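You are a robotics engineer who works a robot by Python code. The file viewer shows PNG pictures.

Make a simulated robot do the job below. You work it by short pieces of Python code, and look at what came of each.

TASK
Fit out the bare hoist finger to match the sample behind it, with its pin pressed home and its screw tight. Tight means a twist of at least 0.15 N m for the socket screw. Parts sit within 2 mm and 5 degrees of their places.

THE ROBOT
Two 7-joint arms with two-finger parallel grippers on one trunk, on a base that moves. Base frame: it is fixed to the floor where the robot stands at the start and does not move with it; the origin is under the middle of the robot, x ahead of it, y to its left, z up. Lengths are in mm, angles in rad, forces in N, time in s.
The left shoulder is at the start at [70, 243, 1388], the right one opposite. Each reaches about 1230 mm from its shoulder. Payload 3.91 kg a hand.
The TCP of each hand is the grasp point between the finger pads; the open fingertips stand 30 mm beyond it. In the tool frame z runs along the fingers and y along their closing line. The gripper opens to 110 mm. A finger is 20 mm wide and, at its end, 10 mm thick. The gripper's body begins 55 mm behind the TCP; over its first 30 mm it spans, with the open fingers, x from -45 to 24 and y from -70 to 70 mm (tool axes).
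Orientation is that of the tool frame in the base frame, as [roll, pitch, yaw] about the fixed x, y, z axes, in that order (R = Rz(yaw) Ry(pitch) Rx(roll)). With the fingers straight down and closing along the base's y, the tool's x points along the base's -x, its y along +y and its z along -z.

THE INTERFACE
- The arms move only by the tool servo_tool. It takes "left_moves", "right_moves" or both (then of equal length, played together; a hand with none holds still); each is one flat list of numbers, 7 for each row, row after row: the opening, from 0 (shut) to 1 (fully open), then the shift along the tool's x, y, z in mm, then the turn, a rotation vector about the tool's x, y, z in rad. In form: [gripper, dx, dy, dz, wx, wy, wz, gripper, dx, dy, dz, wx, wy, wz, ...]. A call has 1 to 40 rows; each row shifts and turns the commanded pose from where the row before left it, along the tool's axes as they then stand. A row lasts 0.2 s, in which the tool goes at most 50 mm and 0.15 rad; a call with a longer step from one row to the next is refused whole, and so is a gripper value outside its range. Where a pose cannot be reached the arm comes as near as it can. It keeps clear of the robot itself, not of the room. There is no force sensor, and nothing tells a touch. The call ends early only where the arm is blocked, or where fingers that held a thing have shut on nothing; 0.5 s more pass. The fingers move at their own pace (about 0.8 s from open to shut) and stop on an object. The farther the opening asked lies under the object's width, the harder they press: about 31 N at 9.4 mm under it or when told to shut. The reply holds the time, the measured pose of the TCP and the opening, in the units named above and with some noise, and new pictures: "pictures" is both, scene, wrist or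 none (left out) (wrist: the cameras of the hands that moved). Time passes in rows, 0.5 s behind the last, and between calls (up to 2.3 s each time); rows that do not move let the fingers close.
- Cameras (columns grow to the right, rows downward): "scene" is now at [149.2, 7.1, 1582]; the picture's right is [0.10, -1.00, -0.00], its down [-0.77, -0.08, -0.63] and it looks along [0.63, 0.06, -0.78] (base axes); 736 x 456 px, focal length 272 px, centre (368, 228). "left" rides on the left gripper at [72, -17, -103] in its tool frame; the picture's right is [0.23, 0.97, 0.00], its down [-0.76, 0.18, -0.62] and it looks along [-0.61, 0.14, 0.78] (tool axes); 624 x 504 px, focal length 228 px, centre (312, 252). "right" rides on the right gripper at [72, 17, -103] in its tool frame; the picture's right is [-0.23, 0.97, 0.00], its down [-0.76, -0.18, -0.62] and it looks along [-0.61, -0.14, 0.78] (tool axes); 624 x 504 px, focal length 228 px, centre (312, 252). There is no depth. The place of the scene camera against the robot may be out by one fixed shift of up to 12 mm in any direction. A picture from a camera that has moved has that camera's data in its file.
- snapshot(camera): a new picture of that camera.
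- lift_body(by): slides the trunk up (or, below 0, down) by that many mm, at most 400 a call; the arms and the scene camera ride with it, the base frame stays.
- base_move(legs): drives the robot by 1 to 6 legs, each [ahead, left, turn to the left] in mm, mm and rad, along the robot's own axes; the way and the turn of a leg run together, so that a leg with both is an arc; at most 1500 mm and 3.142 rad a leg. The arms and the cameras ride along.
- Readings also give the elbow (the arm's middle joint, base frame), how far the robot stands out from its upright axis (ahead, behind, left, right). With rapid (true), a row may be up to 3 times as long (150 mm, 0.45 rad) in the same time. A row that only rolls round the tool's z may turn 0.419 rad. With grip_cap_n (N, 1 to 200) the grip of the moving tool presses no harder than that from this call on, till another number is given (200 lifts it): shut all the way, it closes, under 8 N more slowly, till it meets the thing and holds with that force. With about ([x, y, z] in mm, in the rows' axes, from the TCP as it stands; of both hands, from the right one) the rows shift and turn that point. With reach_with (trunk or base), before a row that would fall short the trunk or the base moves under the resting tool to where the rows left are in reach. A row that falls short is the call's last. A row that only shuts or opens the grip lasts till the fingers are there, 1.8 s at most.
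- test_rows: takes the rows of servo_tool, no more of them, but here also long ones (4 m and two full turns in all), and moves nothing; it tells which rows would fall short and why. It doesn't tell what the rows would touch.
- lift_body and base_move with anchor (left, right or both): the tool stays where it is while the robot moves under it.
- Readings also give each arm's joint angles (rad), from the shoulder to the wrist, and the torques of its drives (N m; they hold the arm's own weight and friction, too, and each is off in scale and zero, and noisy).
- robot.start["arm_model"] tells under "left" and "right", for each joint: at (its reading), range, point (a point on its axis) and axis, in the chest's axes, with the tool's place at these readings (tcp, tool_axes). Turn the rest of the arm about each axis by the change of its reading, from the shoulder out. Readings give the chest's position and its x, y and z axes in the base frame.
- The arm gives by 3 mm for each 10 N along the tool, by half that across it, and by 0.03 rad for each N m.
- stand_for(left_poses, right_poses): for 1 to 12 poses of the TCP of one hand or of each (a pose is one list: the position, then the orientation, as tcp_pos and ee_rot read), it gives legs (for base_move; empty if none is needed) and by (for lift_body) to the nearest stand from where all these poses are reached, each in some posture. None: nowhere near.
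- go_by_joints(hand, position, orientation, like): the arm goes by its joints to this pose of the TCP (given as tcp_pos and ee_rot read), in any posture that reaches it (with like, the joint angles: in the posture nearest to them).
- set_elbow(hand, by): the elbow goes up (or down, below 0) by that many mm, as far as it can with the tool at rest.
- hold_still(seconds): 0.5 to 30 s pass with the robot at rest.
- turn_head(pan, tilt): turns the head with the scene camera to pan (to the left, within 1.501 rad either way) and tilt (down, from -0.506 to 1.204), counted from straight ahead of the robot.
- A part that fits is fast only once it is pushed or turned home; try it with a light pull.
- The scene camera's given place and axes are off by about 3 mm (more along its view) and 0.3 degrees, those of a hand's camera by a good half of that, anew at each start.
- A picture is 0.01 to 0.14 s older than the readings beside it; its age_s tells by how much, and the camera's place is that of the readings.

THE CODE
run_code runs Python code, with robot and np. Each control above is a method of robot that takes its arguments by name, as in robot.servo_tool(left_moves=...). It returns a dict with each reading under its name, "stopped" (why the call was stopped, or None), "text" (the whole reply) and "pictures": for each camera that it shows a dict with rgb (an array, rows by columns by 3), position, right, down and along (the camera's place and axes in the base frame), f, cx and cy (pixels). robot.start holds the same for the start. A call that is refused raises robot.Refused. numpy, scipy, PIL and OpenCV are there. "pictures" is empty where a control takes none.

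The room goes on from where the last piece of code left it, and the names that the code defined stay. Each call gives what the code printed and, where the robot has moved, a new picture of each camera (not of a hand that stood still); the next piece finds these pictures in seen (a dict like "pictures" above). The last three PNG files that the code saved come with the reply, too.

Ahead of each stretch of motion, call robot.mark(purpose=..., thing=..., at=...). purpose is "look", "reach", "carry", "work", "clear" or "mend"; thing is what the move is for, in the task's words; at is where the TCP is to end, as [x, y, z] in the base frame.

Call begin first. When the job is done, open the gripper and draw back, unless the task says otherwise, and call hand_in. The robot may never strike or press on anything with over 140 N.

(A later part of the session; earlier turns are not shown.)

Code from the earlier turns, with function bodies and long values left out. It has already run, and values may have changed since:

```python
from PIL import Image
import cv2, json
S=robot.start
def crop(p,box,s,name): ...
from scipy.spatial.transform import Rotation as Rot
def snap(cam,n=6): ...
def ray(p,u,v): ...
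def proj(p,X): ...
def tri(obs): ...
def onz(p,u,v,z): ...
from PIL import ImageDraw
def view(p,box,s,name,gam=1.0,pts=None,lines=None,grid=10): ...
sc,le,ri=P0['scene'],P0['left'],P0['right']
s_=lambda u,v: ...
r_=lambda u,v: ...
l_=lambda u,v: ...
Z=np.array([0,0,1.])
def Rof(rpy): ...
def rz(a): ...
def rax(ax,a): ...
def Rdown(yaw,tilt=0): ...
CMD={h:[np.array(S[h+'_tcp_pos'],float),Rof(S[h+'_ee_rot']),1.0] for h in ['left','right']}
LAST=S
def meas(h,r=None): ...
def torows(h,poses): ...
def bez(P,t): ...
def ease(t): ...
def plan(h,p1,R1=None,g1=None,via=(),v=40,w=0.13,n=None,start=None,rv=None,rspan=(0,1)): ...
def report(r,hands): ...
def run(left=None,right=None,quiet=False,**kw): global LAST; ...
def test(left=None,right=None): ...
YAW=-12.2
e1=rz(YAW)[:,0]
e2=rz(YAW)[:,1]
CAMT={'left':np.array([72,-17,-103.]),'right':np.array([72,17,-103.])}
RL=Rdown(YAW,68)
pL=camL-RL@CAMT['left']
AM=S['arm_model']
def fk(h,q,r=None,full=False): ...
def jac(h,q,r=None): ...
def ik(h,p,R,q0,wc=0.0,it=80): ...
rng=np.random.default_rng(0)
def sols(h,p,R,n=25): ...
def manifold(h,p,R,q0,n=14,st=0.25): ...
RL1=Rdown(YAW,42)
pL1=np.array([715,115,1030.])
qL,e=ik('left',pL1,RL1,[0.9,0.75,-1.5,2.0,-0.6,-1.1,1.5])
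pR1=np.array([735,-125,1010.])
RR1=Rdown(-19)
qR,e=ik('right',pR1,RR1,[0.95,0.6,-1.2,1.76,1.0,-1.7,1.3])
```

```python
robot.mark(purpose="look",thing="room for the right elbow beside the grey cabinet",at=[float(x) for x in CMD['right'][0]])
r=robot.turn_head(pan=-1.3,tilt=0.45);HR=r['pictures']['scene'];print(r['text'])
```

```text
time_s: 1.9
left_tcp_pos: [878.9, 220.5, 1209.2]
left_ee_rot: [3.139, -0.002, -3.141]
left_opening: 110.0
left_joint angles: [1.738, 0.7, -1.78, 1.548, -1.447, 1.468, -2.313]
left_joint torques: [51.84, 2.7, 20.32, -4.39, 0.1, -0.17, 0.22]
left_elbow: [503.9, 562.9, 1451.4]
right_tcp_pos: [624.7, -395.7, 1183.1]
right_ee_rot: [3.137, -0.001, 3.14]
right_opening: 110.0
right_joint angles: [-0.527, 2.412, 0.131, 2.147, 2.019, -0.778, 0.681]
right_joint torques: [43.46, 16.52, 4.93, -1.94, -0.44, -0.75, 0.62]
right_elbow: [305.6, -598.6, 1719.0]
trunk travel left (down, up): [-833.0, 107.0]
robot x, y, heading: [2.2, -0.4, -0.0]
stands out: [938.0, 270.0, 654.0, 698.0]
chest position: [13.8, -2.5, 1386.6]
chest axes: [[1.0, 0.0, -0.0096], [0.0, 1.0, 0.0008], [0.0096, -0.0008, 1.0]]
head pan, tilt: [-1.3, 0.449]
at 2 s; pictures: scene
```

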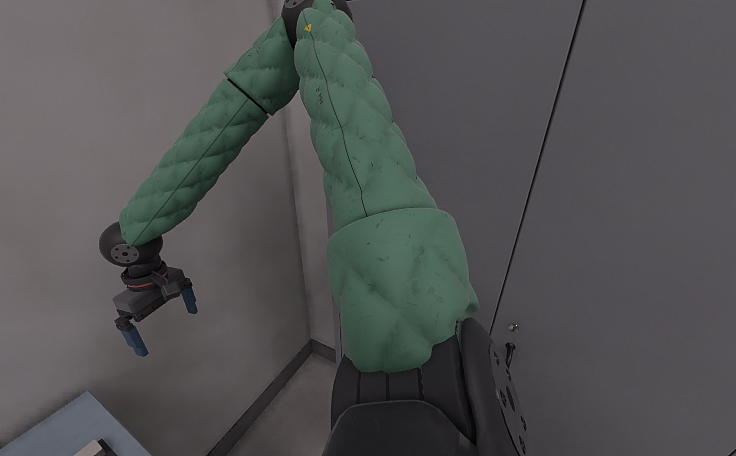

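```python
print(onz(sc,525,405,0),onz(sc,527,455,0))
robot.mark(purpose="look",thing="free floor on the left",at=[float(x) for x in CMD['left'][0]])
r=robot.turn_head(pan=1.15,tilt=0.7);HL=r['pictures']['scene'];print({a:b for a,b in HL.items() if a!='rgb'})
```

```text
[ 392.81 -739.81    0.  ] [ 199.72 -698.83    0.  ]
{'position': array([ 103.7,   84.7, 1598.2]), 'right': array([ 0.91, -0.41, -0.01]), 'down': array([-0.27, -0.59, -0.76]), 'along': array([ 0.31,  0.7 , -0.65]), 'f': 271.6, 'cx': 368.0, 'cy': 228.0, 'age_s': 0.044}
at 5 s; pictures: scene
```

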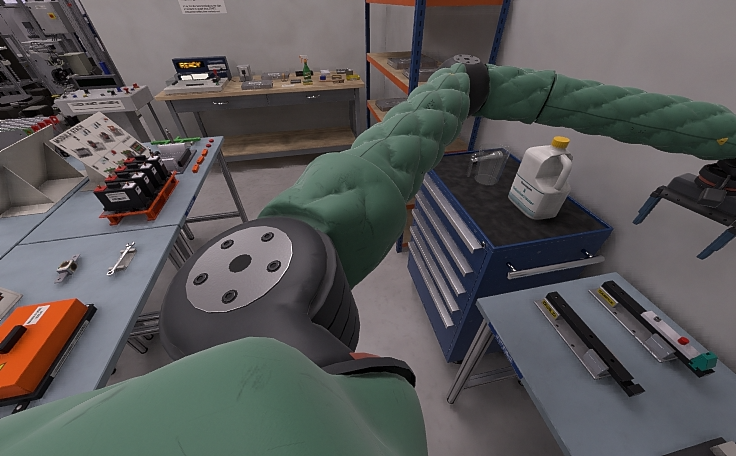

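```python
for z in (750,850,950): print(z,onz(HL,100,385,z),onz(HL,182,226,z),onz(HL,223,137,z))
print('bench leg floor',onz(HL,145,350,0),onz(HL,248,222,0))
print('table leg',onz(HL,450,402,0),onz(sc,317,326,0),onz(sc,421,361,0),'cab',onz(HL,447,362,0),onz(HL,408,270,0))
print('table corner',tri([(HL,476,301),(sc,261,245)]),onz(sc,471,306,860))
view(HL,(520,270,736,410),6,'a.png',0.7)
```

```text
750 [-487.35  682.32  750.  ] [-320.62 1394.56  750.  ] [ -96.9  2521.75  750.  ]
850 [-417.67  611.87  850.  ] [-270.6  1240.13  850.  ] [ -73.25 2234.43  850.  ]
950 [-347.98  541.41  950.  ] [-220.57 1085.7   950.  ] [ -49.6  1947.11  950.  ]
bench leg floor [-816.81 1335.09   -0.  ] [-131.33 2357.8     0.  ]
table leg [676.23 362.8    0.  ] [673.09 359.21   0.  ] [ 543.33 -237.28    0.  ] cab [785.2  535.26   0.  ] [ 933.34 1225.3     0.  ]
table corner (array([672.71, 444.46, 788.07]), [[0.75, -0.97], [0.14, 1.2]]) [ 484.52 -246.04  860.  ]
at 5 s; pictures: a.png
```

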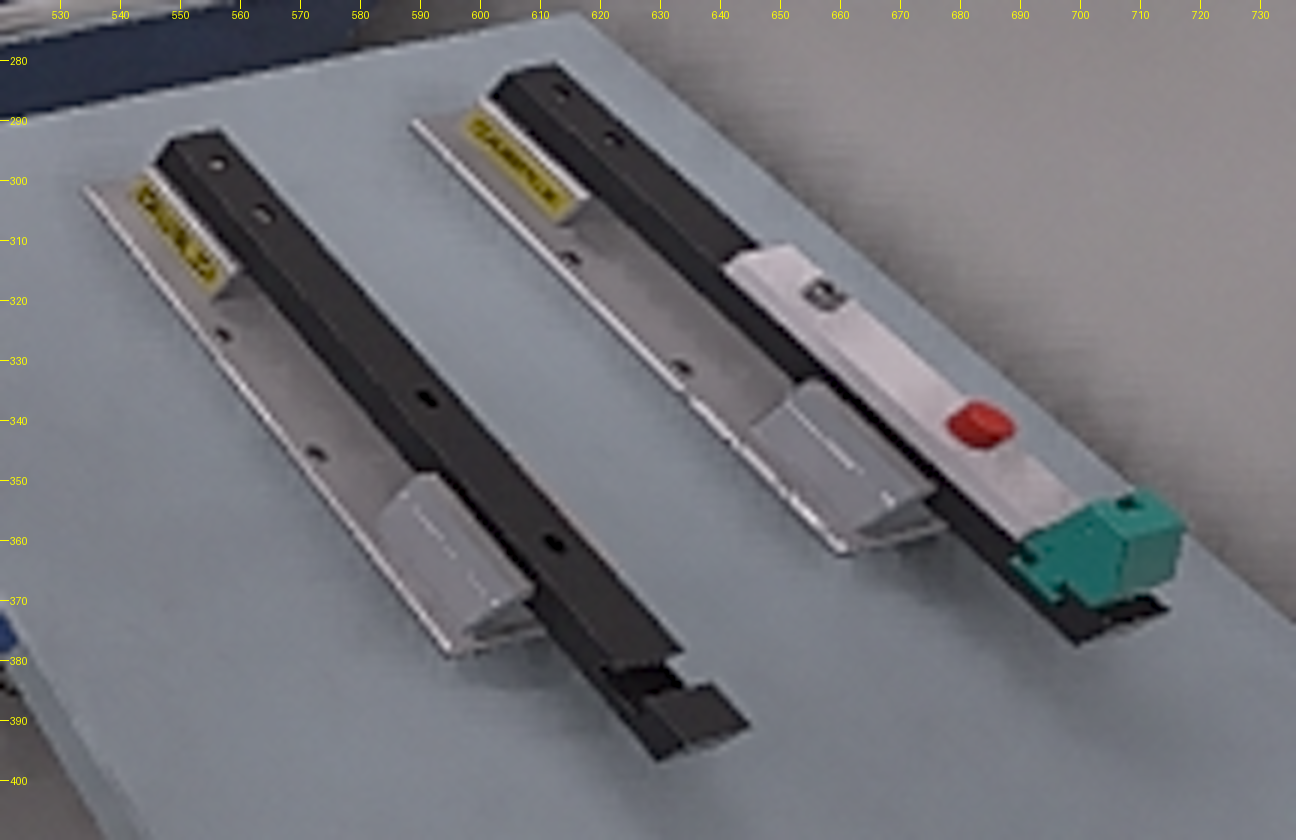

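```python
keep=LAST
LAST={**S,'chest position':[13.8+40+10,-2.4+300,1386.6-8]}
m=manifold('left',pL,RL,[1.2,0.3,-1.7,1.8,-2.8,1.2,-1.6],n=8,st=0.35)
print('R grasp');sols('right',np.array([750,-115,1000.]),Rdown(-20))
print('R place');sols('right',np.array([756,55,960.]),Rdown(-102))
print('R screw');sols('right',np.array([780,175,960.]),Rdown(78))
print('R plate');sols('right',np.array([675,-160,900.]),Rdown(-102))
LAST=keep
```

```text
[ 2.1  -0.78 -2.79  1.91 -2.52  1.15  0.01] [ 462.  151. 1537.]
[ 1.99 -0.59 -2.69  1.91 -2.59  1.28 -0.19] [ 538.  229. 1529.]
[ 1.87 -0.4  -2.58  1.91 -2.69  1.39 -0.39] [ 597.  311. 1496.]
[ 1.75 -0.23 -2.46  1.91 -2.8   1.47 -0.6 ] [ 638.  392. 1443.]
[ 1.61 -0.09 -2.32  1.91 -2.92  1.53 -0.81] [ 657.  467. 1374.]
[ 1.46  0.03 -2.17  1.91 -3.05  1.57 -1.01] [ 656.  529. 1297.]
[ 1.29  0.13 -2.01  1.91 -3.18  1.57 -1.22] [ 636.  577. 1215.]
[ 1.11  0.19 -1.83  1.91 -3.3   1.55 -1.42] [ 599.  609. 1134.]
[ 0.93  0.22 -1.65  1.91 -3.42  1.51 -1.61] [ 548.  625. 1057.]
[ 0.74  0.22 -1.46  1.91 -3.53  1.44 -1.8 ] [485. 624. 987.]
[ 0.55  0.18 -1.28  1.91 -3.62  1.36 -1.98] [413. 605. 927.]
[ 0.37  0.11 -1.1   1.91 -3.7   1.26 -2.17] [334. 569. 882.]
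[ 0.21  0.01 -0.93  1.91 -3.77  1.14 -2.36] [253. 516. 854.]
[ 0.05 -0.12 -0.78  1.91 -3.81  1.01 -2.55] [175. 449. 848.]
[-0.08 -0.27 -0.65  1.91 -3.83  0.87 -2.76] [108. 373. 864.]
R grasp
[ 1.24  1.14 -1.52  1.87 -1.78  1.37 -2.05] elbow [ 366.98 -419.39 1295.86]
[-1.06  2.29  0.45  1.87 -1.4   0.81 -2.04] elbow [ 459.3  -339.24 1530.32]
[ 1.06  1.13 -1.3   1.87  1.31 -1.45  1.08] elbow [ 356.47 -416.75 1258.76]
[ 1.96 -0.32  2.48  1.87 -1.79 -0.75 -0.92] elbow [ 613.01  206.11 1548.89]
R place
[ 0.69  0.75 -0.85  1.88  1.   -1.76  2.62] elbow [ 402.9  -291.79 1074.33]
[ 0.99  0.87 -1.27  1.88  1.18 -1.54  2.74] elbow [ 441.67 -333.39 1181.96]
[ 1.28  0.89 -1.64  1.88 -1.84  1.35 -0.34] elbow [ 473.37 -340.47 1269.64]
R screw
[ 1.26  0.68 -1.61  1.79 -1.86  1.4   2.92] elbow [ 542.78 -255.64 1244.02]
[ 1.24  0.68 -1.58  1.79  1.27 -1.42 -0.23] elbow [ 540.09 -255.85 1236.37]
R plate
[ 0.89  1.23 -1.33  1.91 -1.92  1.27 -0.65] elbow [ 293.59 -441.32 1251.19]
[-1.14  2.24  0.33  1.91 -1.59  0.64 -0.51] elbow [ 450.2  -359.66 1490.29]
[ 0.67  1.2  -1.06  1.91  1.17 -1.35  2.46] elbow [ 276.   -436.02 1213.67]
[ 0.44 -0.31  0.76  1.91  2.57  1.98 -2.27] elbow [368.97 197.14 918.71]
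[ 1.81 -0.23  2.49  1.91 -1.53 -0.69  0.19] elbow [ 644.23  155.51 1477.53]
at 5 s; pictures: none, as the robot has not moved
```

```python
robot.mark(purpose="reach",thing="green tip (step left, clear of the locker)",at=[665,-96,1183])
robot.turn_head(pan=-0.5,tilt=0.85)
r=robot.base_move(legs=[[40,300,0]],anchor='left');LAST={**LAST,**r};print(r['text'])
```

```text
time_s: 13.1
left_tcp_pos: [877.3, 215.9, 1208.5]
left_ee_rot: [3.139, -0.002, -3.141]
left_opening: 110.0
left_joint angles: [1.714, 0.295, -1.735, 1.475, -1.429, 1.459, -1.979]
left_joint torques: [50.96, 3.63, 17.18, -5.57, 0.14, -0.09, 0.13]
left_elbow: [632.1, 660.5, 1457.4]
right_tcp_pos: [661.4, -100.0, 1182.1]
right_ee_rot: [3.137, -0.001, 3.14]
right_opening: 110.0
right_joint angles: [-0.527, 2.416, 0.131, 2.149, 2.019, -0.778, 0.686]
right_joint torques: [42.25, 16.53, 4.63, -2.4, -0.17, -0.86, 0.66]
right_elbow: [345.2, -299.2, 1723.0]
trunk travel left (down, up): [-833.0, 107.0]
robot x, y, heading: [36.8, 297.6, -0.0]
stands out: [896.0, 270.0, 446.0, 700.0]
chest position: [52.6, 294.6, 1387.3]
chest axes: [[1.0, -0.0006, -0.0098], [0.0006, 1.0, 0.0025], [0.0098, -0.0025, 0.9999]]
head pan, tilt: [-0.501, 0.85]
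at 13 s; pictures: scene, right, left
```

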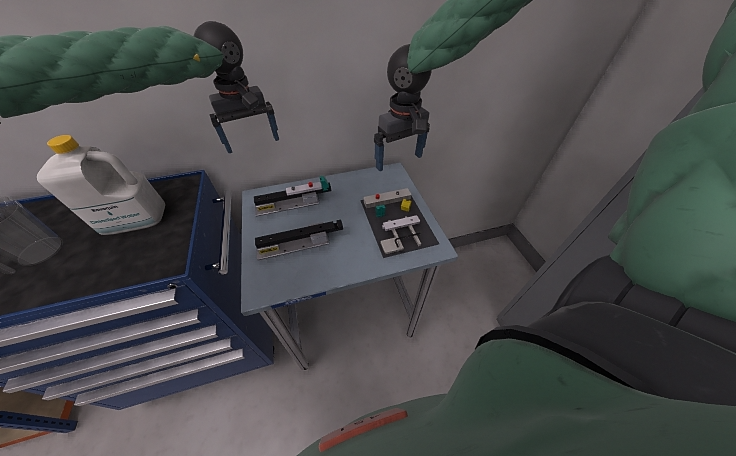

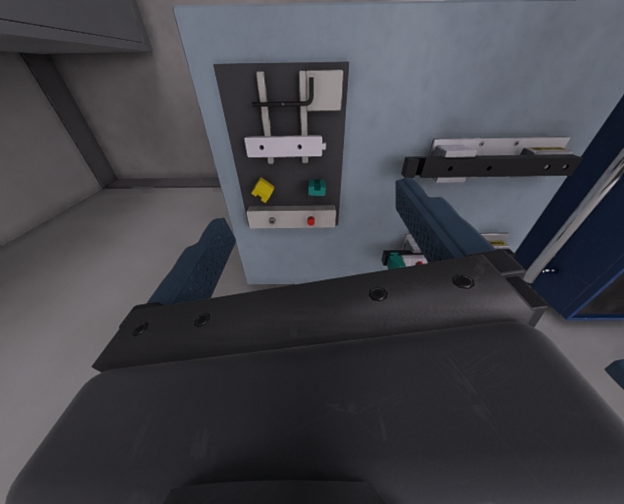

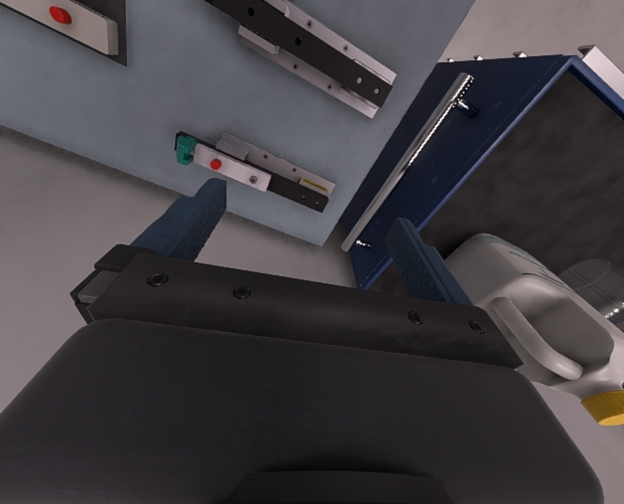

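```python
V={'s0':sc,'l0':le,'r0':ri}
def keepv(name,cam,n=8):
    p=snap(cam,n);p['cam']=cam
    if cam!='scene': p['tcp'],p['R']=meas(cam);p['cmd']=list(CMD[cam])
    p['rt']=meas('right');p['rcmd']=list(CMD['right'])
    V[name]=p;return p
for k,c in [('l0','left'),('r0','right')]: V[k]['cam']=c;V[k]['tcp'],V[k]['R']=meas(c,S)
V['s0']['cam']='scene'
for h in CMD: CMD[h]=[*meas(h),1.0]
keepv('s1','scene');keepv('l1','left');keepv('r1','right')
RL1=Rdown(-20,42); pL1=np.array([715,115,1030.])
qL,e=ik('left',pL1,RL1,[1.1,0.25,-1.8,1.9,0.3,-1.5,1.7]);print(qL,e)
pR1=np.array([740,-120,1030.]);RR1=Rdown(-19)
qR,e=ik('right',pR1,RR1,[1.2,1.13,-1.45,1.87,1.38,-1.38,1.08]);print(qR,e)
for h,q1 in [('left',qL),('right',qR)]:
    q0=np.array(LAST[h+'_joint angles'])
    for t in np.linspace(0,1,11):
        P,Q,pts,_=fk(h,q0+(q1-q0)*t,full=True);print(h,P.round(),Q[:,2],pts[3].round())
view(V['r1'],(205,55,355,235),6,'a.png',0.7)
view(V['r1'],(390,125,590,195),7,'b.png',0.5)
```

```text
[ 1.28  0.29 -1.7   1.93  0.5  -1.34  1.46] 1.230426160860337e-15
[ 1.22  1.15 -1.45  1.88  1.37 -1.42  1.07] 2.5752083884069474e-16
left [ 866.  219. 1219.] [ 0.01  0.   -1.  ] [ 633.  660. 1458.]
left [ 824.  147. 1197.] [-0.11 -0.32 -0.94] [ 636.  659. 1435.]
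left [ 786.   84. 1196.] [-0.18 -0.6  -0.78] [ 637.  659. 1413.]
left [ 762.   36. 1208.] [-0.18 -0.81 -0.56] [ 638.  658. 1390.]
left [ 754.    4. 1222.] [-0.09 -0.94 -0.34] [ 638.  658. 1367.]
left [ 761.  -11. 1227.] [ 0.09 -0.98 -0.18] [ 636.  657. 1345.]
left [ 774.   -9. 1215.] [ 0.3  -0.94 -0.13] [ 634.  657. 1322.]
left [ 783.    6. 1183.] [ 0.51 -0.84 -0.18] [ 631.  656. 1299.]
left [ 780.   33. 1135.] [ 0.65 -0.68 -0.34] [ 627.  656. 1277.]
left [ 758.   70. 1081.] [ 0.69 -0.47 -0.55] [ 622.  655. 1255.]
left [ 715.  115. 1030.] [ 0.63 -0.23 -0.74] [ 615.  655. 1233.]
right [ 651.  -99. 1189.] [ 0.01  0.   -1.  ] [ 346. -303. 1721.]
right [ 640. -194. 1214.] [ 0.06 -0.02 -1.  ] [ 266. -355. 1707.]
right [ 617. -269. 1216.] [ 0.09 -0.02 -1.  ] [ 197. -400. 1671.]
right [ 593. -320. 1197.] [ 0.1   0.01 -0.99] [ 145. -437. 1618.]
right [ 578. -346. 1162.] [ 0.1   0.05 -0.99] [ 113. -463. 1552.]
right [ 576. -346. 1119.] [ 0.08  0.1  -0.99] [ 106. -481. 1482.]
right [ 591. -324. 1077.] [ 0.06  0.14 -0.99] [ 122. -488. 1415.]
right [ 619. -284. 1043.] [ 0.03  0.16 -0.99] [ 160. -486. 1358.]
right [ 656. -233. 1023.] [ 0.01  0.15 -0.99] [ 214. -474. 1318.]
right [ 697. -176. 1018.] [-0.01  0.09 -1.  ] [ 281. -453. 1298.]
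right [ 740. -120. 1030.] [-0. -0. -1.] [ 351. -424. 1302.]
at 13 s; pictures: a.png, b.png
```

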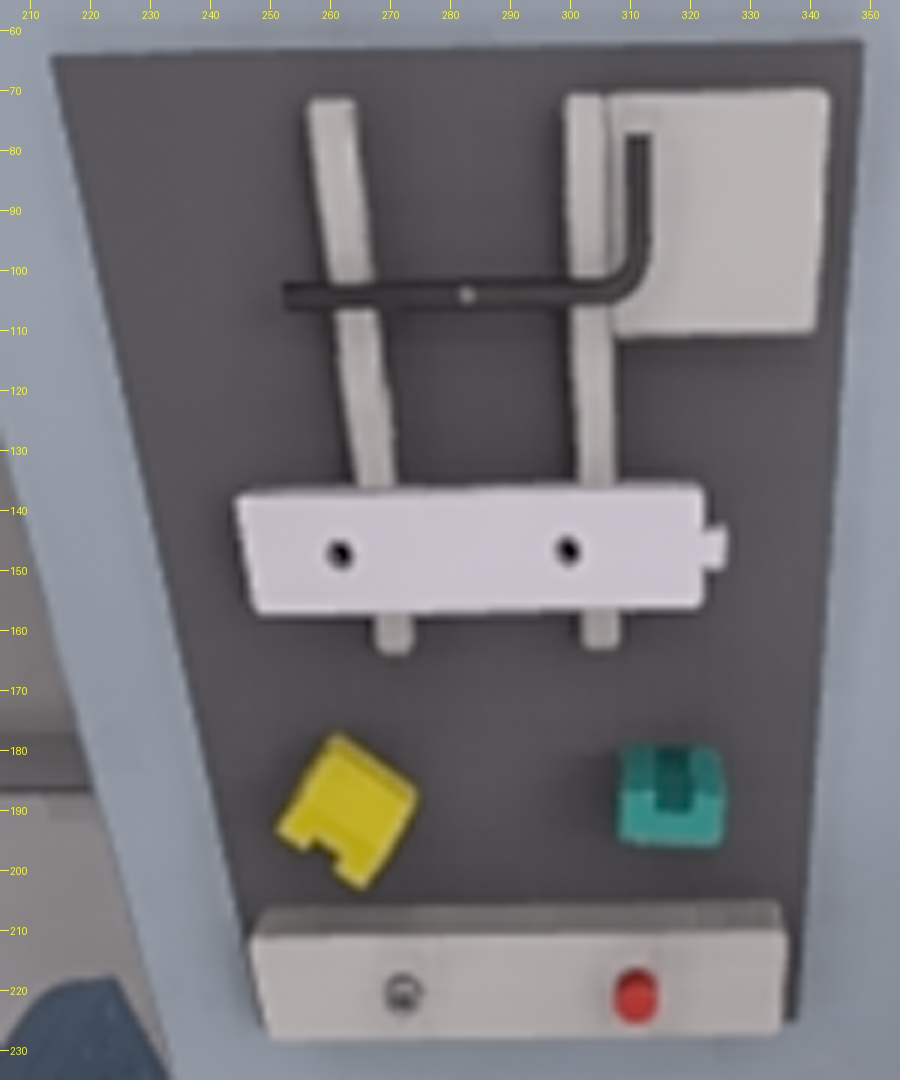

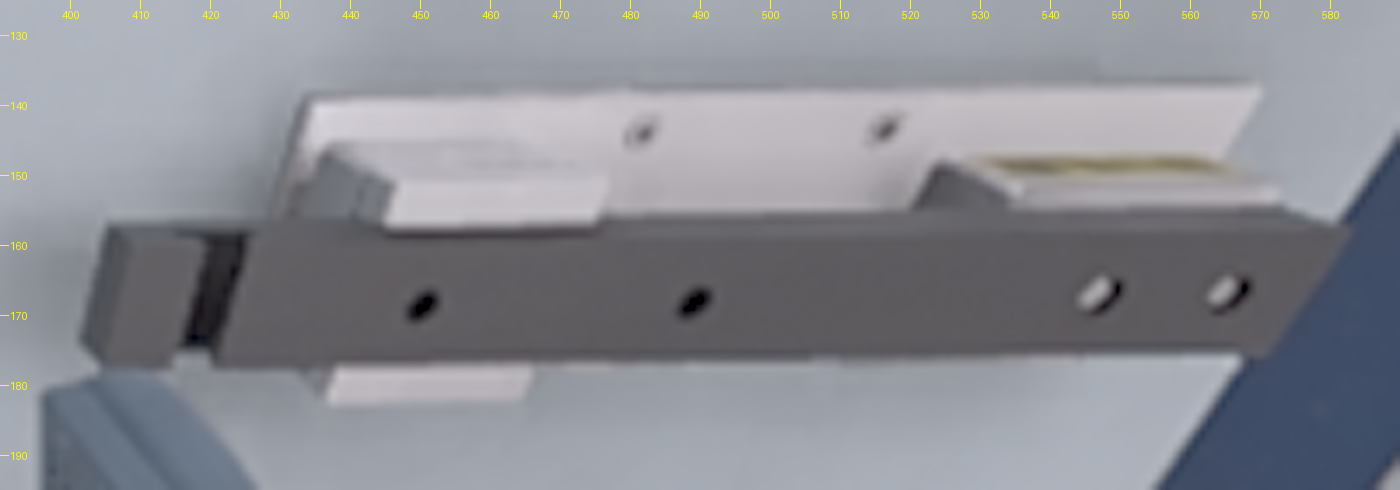

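```python
r1=V['r1']
for a,b in [((485,168.7),(308.3,187)),((501.8,170.7),(326,187.5)),((496.8,178.5),(325.3,196.3)),((481,177.5),(308.2,195.5))]:
    print(tri([(ri,*a),(r1,*b)]))
print('h1',tri([(r1,450.3,168.5),(le,248.3,8.3)]),'h2',tri([(r1,489,168),(le,296.1,38.5)]))
print('mat',tri([(r1,213.3,64.5),r_(190,72)]),tri([(r1,349,61.7),r_(840,60)]))
RL1=Rdown(-40,50); pL1=np.array([715,190,1040.])
qL,e=ik('left',pL1,RL1,[1.1,0.25,-1.8,1.9,0.3,-1.5,1.7]);print(qL,e)
for h,q1 in [('left',qL)]:
    q0=np.array(LAST[h+'_joint angles'])
    for t in np.linspace(0,1,11):
        P,Q,pts,_=fk(h,q0+(q1-q0)*t,full=True);print(h,P.round(),Q[:,2],pts[3].round(),pts[5].round())
```

```text
(array([ 743.57, -123.69,  897.87]), [[0.02, -0.36], [0.04, 0.32]])
(array([753.72, -93.62, 895.61]), [[0.11, -0.99], [0.07, 0.91]])
(array([768.4 , -97.88, 895.26]), [[-0.01, -0.05], [0.01, 0.04]])
(array([ 758.22, -127.5 ,  898.82]), [[-0.01, -0.1], [0.02, 0.08]])
h1 (array([765.26, 114.35, 901.5 ]), [[-0.25, 0.33], [0.3, -0.4]]) h2 (array([779.09, 177.37, 901.26]), [[-0.15, 0.17], [0.14, -0.19]])
mat (array([ 548.61, -220.2 ,  850.42]), [[0.27, 0.89], [0.15, -1.07]]) (array([591.18, -25.36, 850.96]), [[-0.0, 0.96], [0.47, -1.13]])
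[ 1.38  0.51 -1.83  2.06  0.39 -0.93  1.3 ] 7.938247276448427e-16
left [ 866.  219. 1219.] [ 0.01  0.   -1.  ] [ 633.  660. 1458.] [ 865.  219. 1409.]
left [ 825.  171. 1194.] [-0.11 -0.27 -0.96] [ 632.  671. 1440.] [ 846.  223. 1376.]
left [ 788.  129. 1186.] [-0.19 -0.52 -0.83] [ 631.  682. 1421.] [ 825.  227. 1344.]
left [ 760.   95. 1189.] [-0.22 -0.72 -0.66] [ 629.  693. 1403.] [ 802.  232. 1314.]
left [ 744.   74. 1196.] [-0.17 -0.86 -0.47] [ 625.  704. 1385.] [ 777.  238. 1286.]
left [ 741.   64. 1200.] [-0.05 -0.95 -0.32] [ 621.  715. 1368.] [ 751.  244. 1260.]
left [ 746.   67. 1192.] [ 0.12 -0.97 -0.23] [ 616.  726. 1351.] [ 724.  251. 1236.]
left [ 753.   82. 1171.] [ 0.3  -0.93 -0.22] [ 611.  737. 1334.] [ 695.  258. 1214.]
left [ 754.  109. 1135.] [ 0.47 -0.83 -0.31] [ 604.  748. 1317.] [ 666.  266. 1194.]
left [ 743.  145. 1089.] [ 0.57 -0.68 -0.46] [ 597.  758. 1301.] [ 635.  275. 1177.]
left [ 715.  190. 1040.] [ 0.59 -0.49 -0.64] [ 589.  769. 1285.] [ 604.  284. 1162.]
at 13 s; pictures: none, as the robot has not moved
```

```python
def gbj(h,p,R,like):
    global LAST
    r=robot.go_by_joints(hand=h,position=[float(x) for x in p],orientation=[float(x) for x in Rot.from_matrix(R).as_euler('xyz')],like=[float(x) for x in like])
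    LAST={**LAST,**r};CMD[h]=[np.array(p,float),R,CMD[h][2]];report(r,[h]);return r
def mark(pu,th,at): robot.mark(purpose=pu,thing=th,at=[float(x) for x in at])
pR1=np.array([745,-115,1020.]);RR1=Rdown(-19)
mark('reach','green tip',pR1)
r=gbj('right',pR1,RR1,[1.15,1.14,-1.4,1.87,1.35,-1.44,1.08])
if not r['stopped']:
    mark('look','slot and holes of the bare hoist finger',pL1)
    r=gbj('left',pL1,RL1,[1.25,0.52,-1.7,2.06,0.28,-0.98,1.3])
    report(r,['right'])
    keepv('l2','left');keepv('r2','right')
```

```text
right pos [ 744.9 -114.9 1019.2] err [-0.1  0.1 -0.8] roterr deg [ 0.18  0.06 -0.11] open 110.0
   q [1.112, 1.138, -1.326, 1.897, 1.328, -1.461, 1.08] tau [46.15, 10.2, 11.64, 7.72, -0.31, -0.84, 0.56] elbow [344.7, -420.7, 1281.0]
t 20.5 stopped None
left pos [ 716.4  190.5 1040.6] err [1.4 0.5 0.6] roterr deg [-0.09 -0.02  0.02] open 110.0
   q [1.354, 0.518, -1.798, 2.086, 0.38, -0.958, 1.285] tau [42.06, 4.66, 17.12, 3.35, -0.37, -0.4, 0.07] elbow [583.4, 775.0, 1278.4]
t 26.1 stopped None
right pos [ 744.8 -114.4 1019.2] err [-0.2  0.6 -0.8] roterr deg [ 0.18  0.06 -0.11] open 110.0
   q [1.124, 1.136, -1.344, 1.892, 1.332, -1.454, 1.08] tau [47.42, 8.95, 11.29, 7.64, -0.32, -0.76, 0.6] elbow [345.7, -419.8, 1285.3]
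t 26.1 stopped None
at 26 s; pictures: scene, right, left
```

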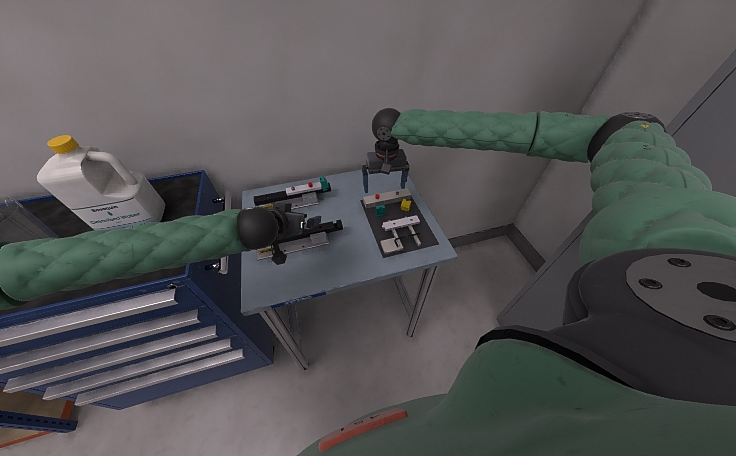

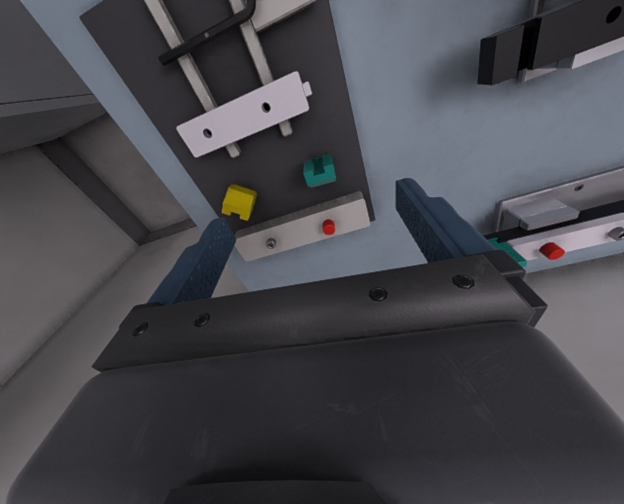

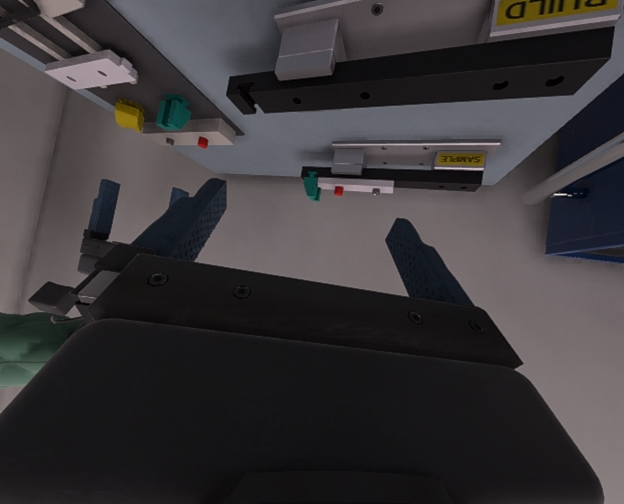

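```python
l2,r2=V['l2'],V['r2']
view(l2,(215,60,400,205),7,'a.png',0.5)
view(r2,(285,140,385,245),10,'b.png',0.6)
view(l2,(100,45,250,155),8,'c.png',0.6)
```

```text
at 26 s; pictures: a.png, b.png, c.png
```

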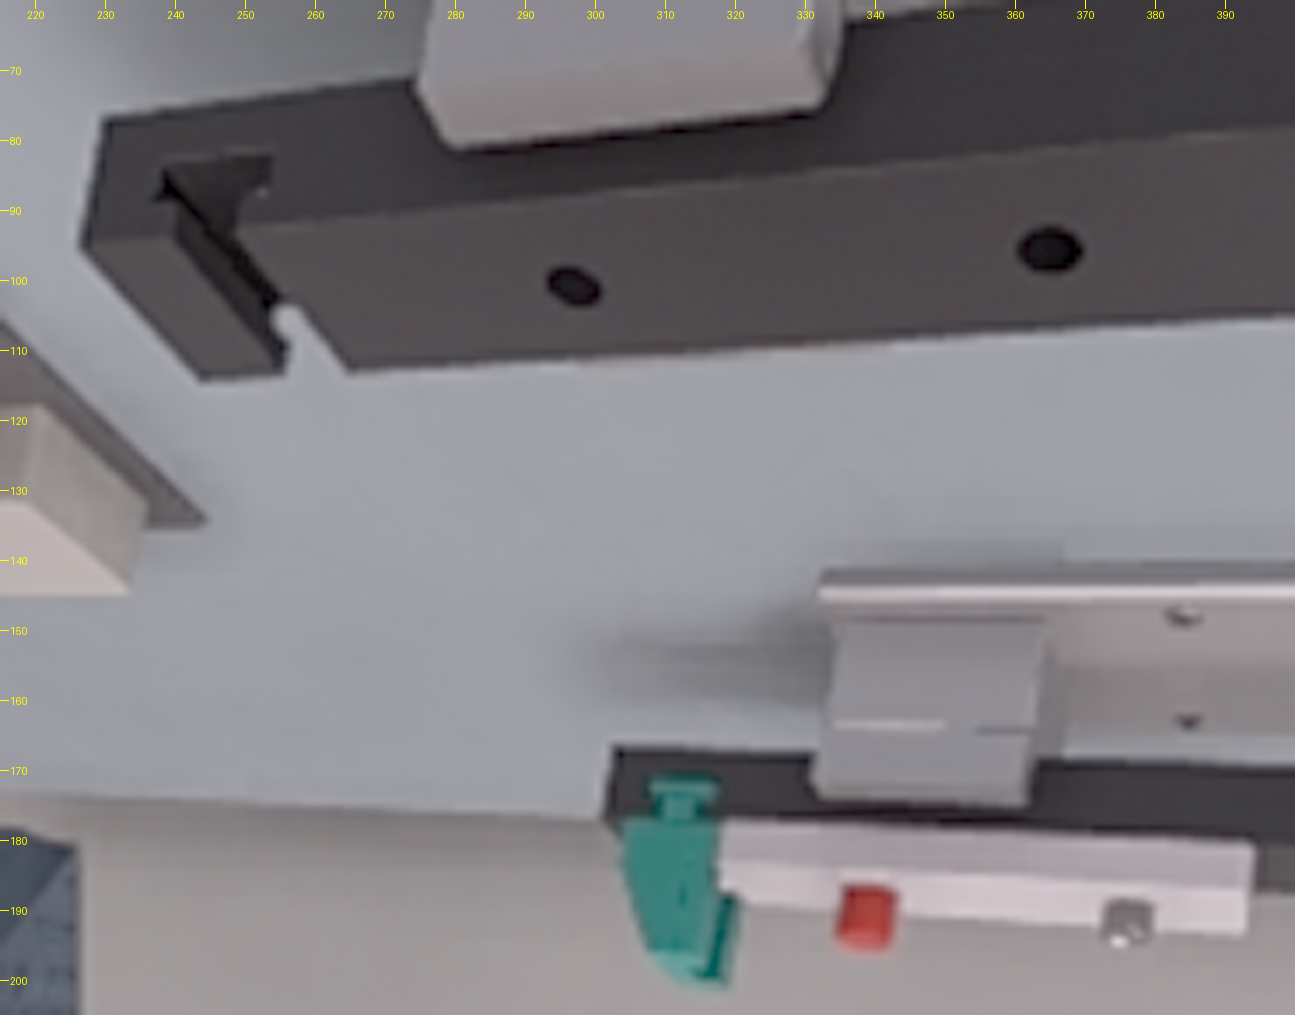

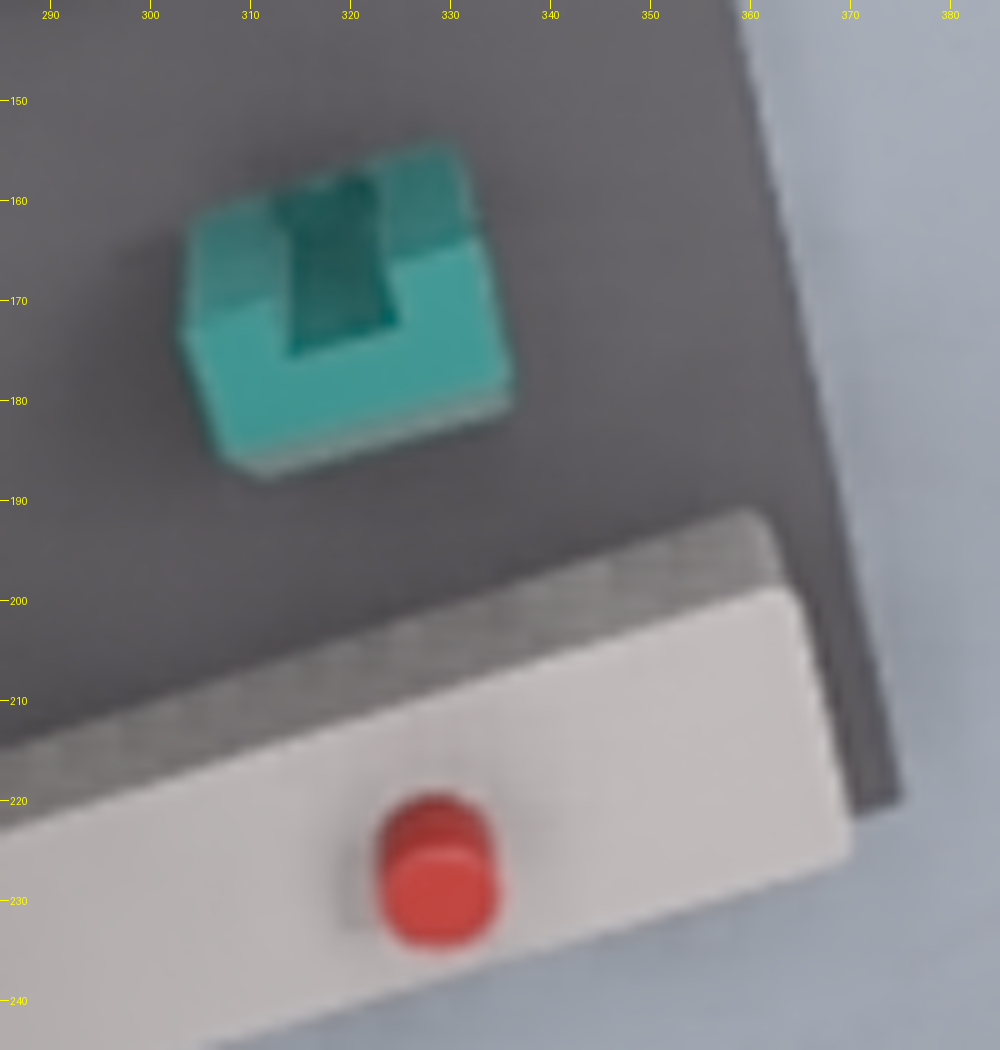

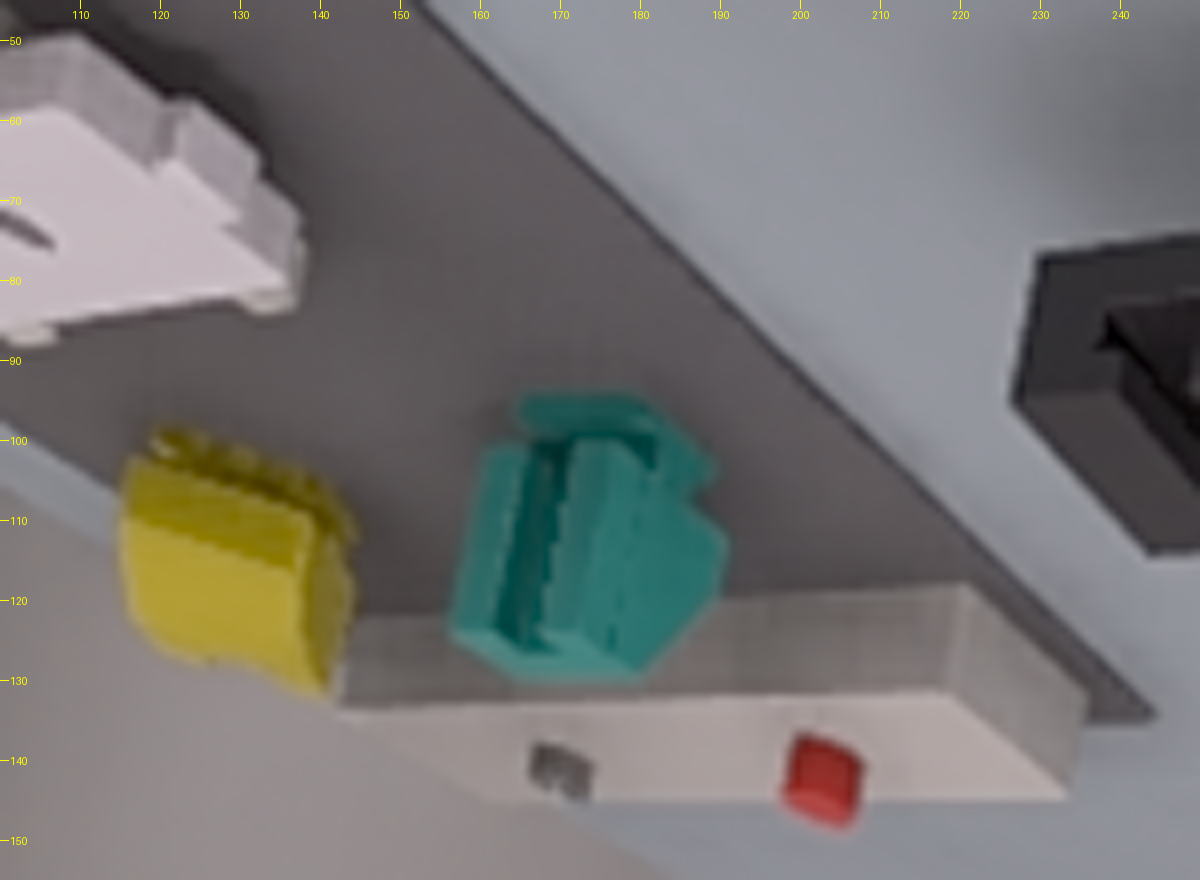

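```python
view(r2,(470,0,624,100),8,'a.png',0.45)
view(r2,(140,0,330,170),6.5,'b.png',0.7)
T=[]
for a,b,c,d in [((485,168.7),(308.3,187),(303,172.5),(156,124)),((501.8,170.7),(326,187.5),(332.8,163.7),(171.5,125)),((496.8,178.5),(325.3,196.3),(336.3,177.7),(180.3,129.8)),((481,177.5),(308.2,195.5),(307.5,186),(165,129.8))]:
    t=tri([(ri,*a),(r1,*b),(r2,*c),(l2,*d)]);print(t);T.append(t[0])
print(np.mean(T,0))
print('h1',tri([(r1,450.3,168.5),(le,248.3,8.3),(l2,297,100.9)]),'h2',tri([(r1,489,168),(le,296.1,38.5),(l2,365,95.6)]))
for uv in [(226.3,95),(243.6,114.4),(240,93.5),(248.8,92.5),(255.7,113.6),(264.7,113.2)]: print(onz(l2,*uv,901.3))
```

```text
(array([ 744.83, -123.15,  898.13]), [[0.29, 0.36], [0.51, 0.98], [0.1, 0.8], [-2.28, -2.14]])
(array([752.95, -94.2 , 899.39]), [[1.32, -0.6], [-0.22, 1.43], [0.0, 1.19], [-1.4, -2.26]])
(array([767.52, -98.14, 897.83]), [[0.9, 0.05], [-0.15, 0.23], [-0.03, 1.33], [-0.81, -1.51]])
(array([ 759.23, -126.87,  898.26]), [[0.07, 0.26], [0.49, 0.38], [0.32, 1.1], [-1.69, -1.48]])
[ 756.13 -110.59  898.4 ]
h1 (array([765.35, 114.  , 904.81]), [[0.47, 1.1], [-0.57, -0.97], [-0.17, -2.02]]) h2 (array([778.92, 176.34, 904.84]), [[0.52, 0.93], [-0.75, -0.91], [0.65, -2.06]])
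[741.15  41.64 901.3 ]
[770.06  34.76 901.3 ]
[744.53  58.31 901.3 ]
[746.58  68.62 901.3 ]
[773.38  50.75 901.3 ]
[776.02  61.95 901.3 ]
at 26 s; pictures: a.png, b.png
```

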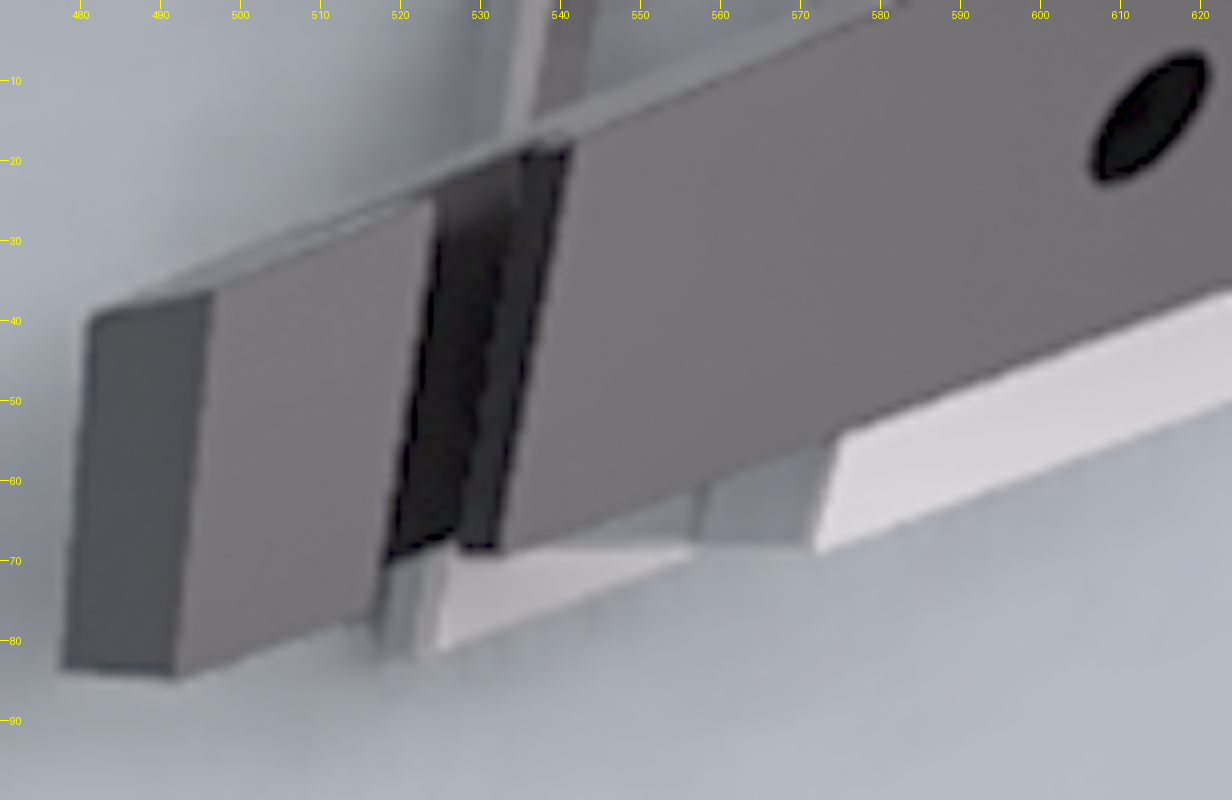

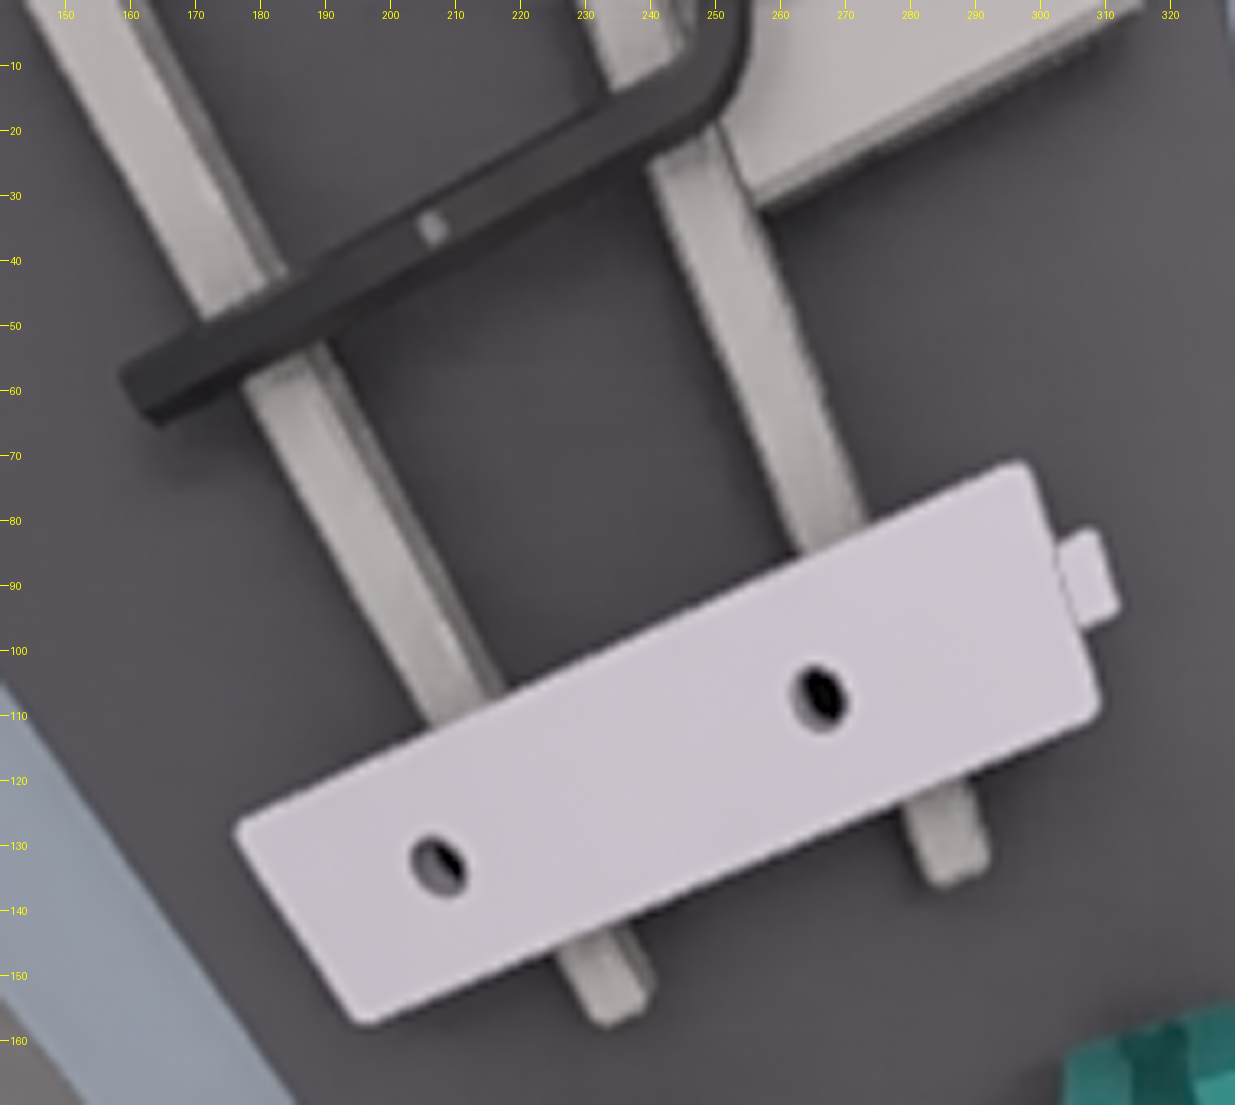

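```python
slot=np.array([756,59,903.])
RL=Rdown(-15,71); camL=slot-205*e1+27*Z; pL=camL-RL@CAMT['left']; print(pL)
A=plan('left',pL,RL,via=[[685,120,1020]]);n=len(A)
pR=np.array([757,-111,950.])
B=plan('right',pR,Rdown(-17),0.55,n=n)
t=test(left=A,right=B)
if 'short' not in t['text']:
    mark('reach','green tip',pR)
    r=run(left=A,right=B)
    keepv('l3','left');keepv('r3','right')
```

```text
[676.74  87.47 964.54]
every row is in reach
left pos [676.4  86.6 963.9] err [-0.34 -0.87 -0.64] roterr deg [ 0.21  0.01 -0.22] open 110.0
   q [1.04, 0.229, -1.787, 1.913, -0.29, -1.482, 1.662] tau [38.22, -1.37, 16.85, 7.65, -0.89, -0.37, 0.05] elbow [567.2, 628.6, 1109.5]
right pos [ 755.7 -111.9  949.7] err [-1.3 -0.9 -0.3] roterr deg [ 0.07  0.1  -0.05] open 60.3
   q [1.058, 1.086, -1.372, 1.812, 1.272, -1.374, 1.028] tau [47.86, 10.38, 12.06, 8.26, -0.33, -0.83, 0.6] elbow [359.1, -403.9, 1253.7]
t 28.5 stopped None
at 29 s; pictures: scene, right, left
```

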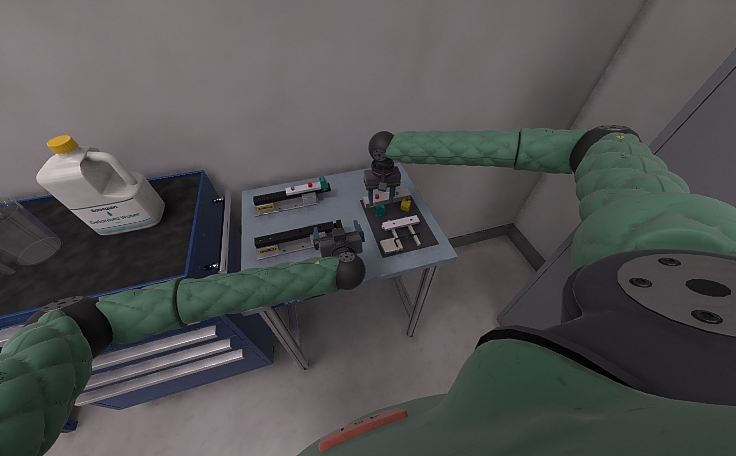

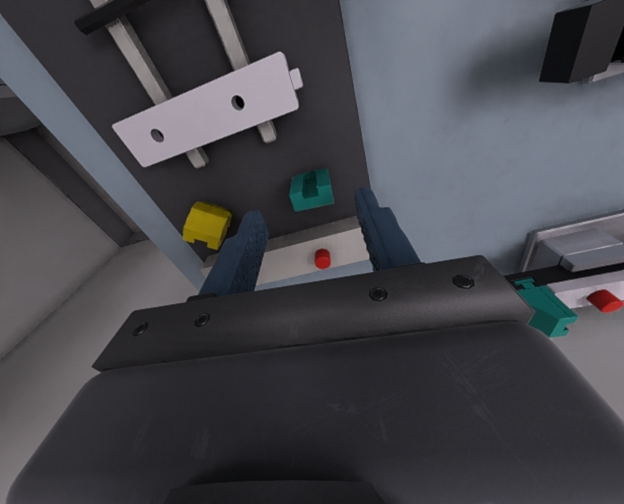

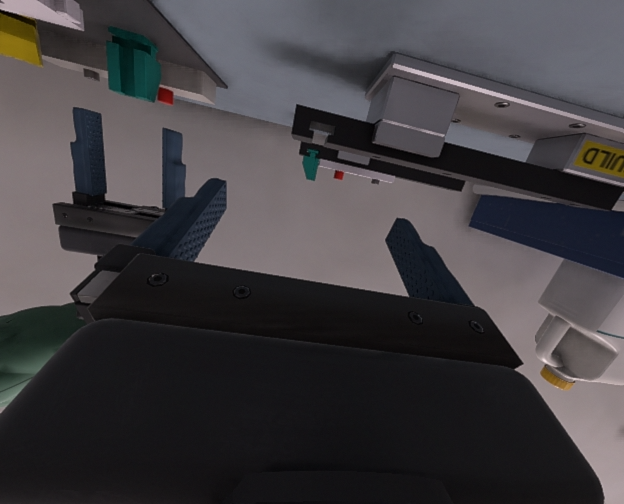

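```python
def ortho(p,O,U,W,ur,wr,s,name=None,gam=0.6,grid=5,lab=10,pts=(),gl=False,lo=0,hi=255):
    # picture: right=U, up=W
    us=ur[0]+(np.arange(int((ur[1]-ur[0])*s))+.5)/s; ws=wr[1]-(np.arange(int((wr[1]-wr[0])*s))+.5)/s
    X=np.array(O,float)+us[None,:,None]*np.array(U)+ws[:,None,None]*np.array(W)
    uv=proj(p,X).astype(np.float32)-0.5
    a=cv2.remap(p.get('rgbf',p['rgb']).astype(np.float32),uv[...,0],uv[...,1],cv2.INTER_CUBIC)
    im=Image.fromarray((np.clip((a-lo)/(hi-lo),0,1)**gam*255).astype(np.uint8));d=ImageDraw.Draw(im)
    fx=lambda u:(u-ur[0])*s; fy=lambda w:(wr[1]-w)*s
    gu=np.arange(np.ceil(ur[0]/grid)*grid,ur[1],grid);gw=np.arange(np.ceil(wr[0]/grid)*grid,wr[1],grid)
    for u in gu:
        if u%lab==0: d.text((fx(u)-6,2),'%g'%u,fill='yellow')
        for w in gw: d.rectangle([fx(u)-1,fy(w)-1,fx(u),fy(w)],fill='yellow' if (u%lab==0 and w%lab==0) else 'orange')
    for w in gw:
        if w%lab==0: d.text((2,fy(w)-5),'%g'%w,fill='yellow')
    for u,w in pts: d.line([(fx(u)-6,fy(w)),(fx(u)+6,fy(w))],fill='cyan');d.line([(fx(u),fy(w)-6),(fx(u),fy(w)+6)],fill='cyan')
    if name: im.save(name)
    return im
def tile(ims,name,nc=2):
    w=max(i.width for i in ims);h=max(i.height for i in ims);nr=-(-len(ims)//nc)
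    o=Image.new('RGB',(w*nc,h*nr))
    for k,i in enumerate(ims): o.paste(i,((k%nc)*w,(k//nc)*h))
    o.save(name)
l3,r3=V['l3'],V['r3']
O=np.array([756,59,0.])
tile([ortho(v,O-15*e1,-e2,Z,(-30,30),(875,935),10,gam=0.5) for v in (l3,l2)],'a.png')
tile([ortho(V[k],O+903*Z,-e2,e1,(-135,35),(-22,22),6,gam=0.5) for k in ('l0','l2','r1','r2','r3')],'b.png',1)
Ot=np.array([756,-111,898.]);t1=rz(-17)[:,0];t2=rz(-17)[:,1]
tile([ortho(V[k],Ot,-t2,t1,(-25,25),(-22,22),10,gam=0.6) for k in ('r0','r1','r2','r3')],'c.png')
```

```text
at 29 s; pictures: a.png, b.png, c.png
```

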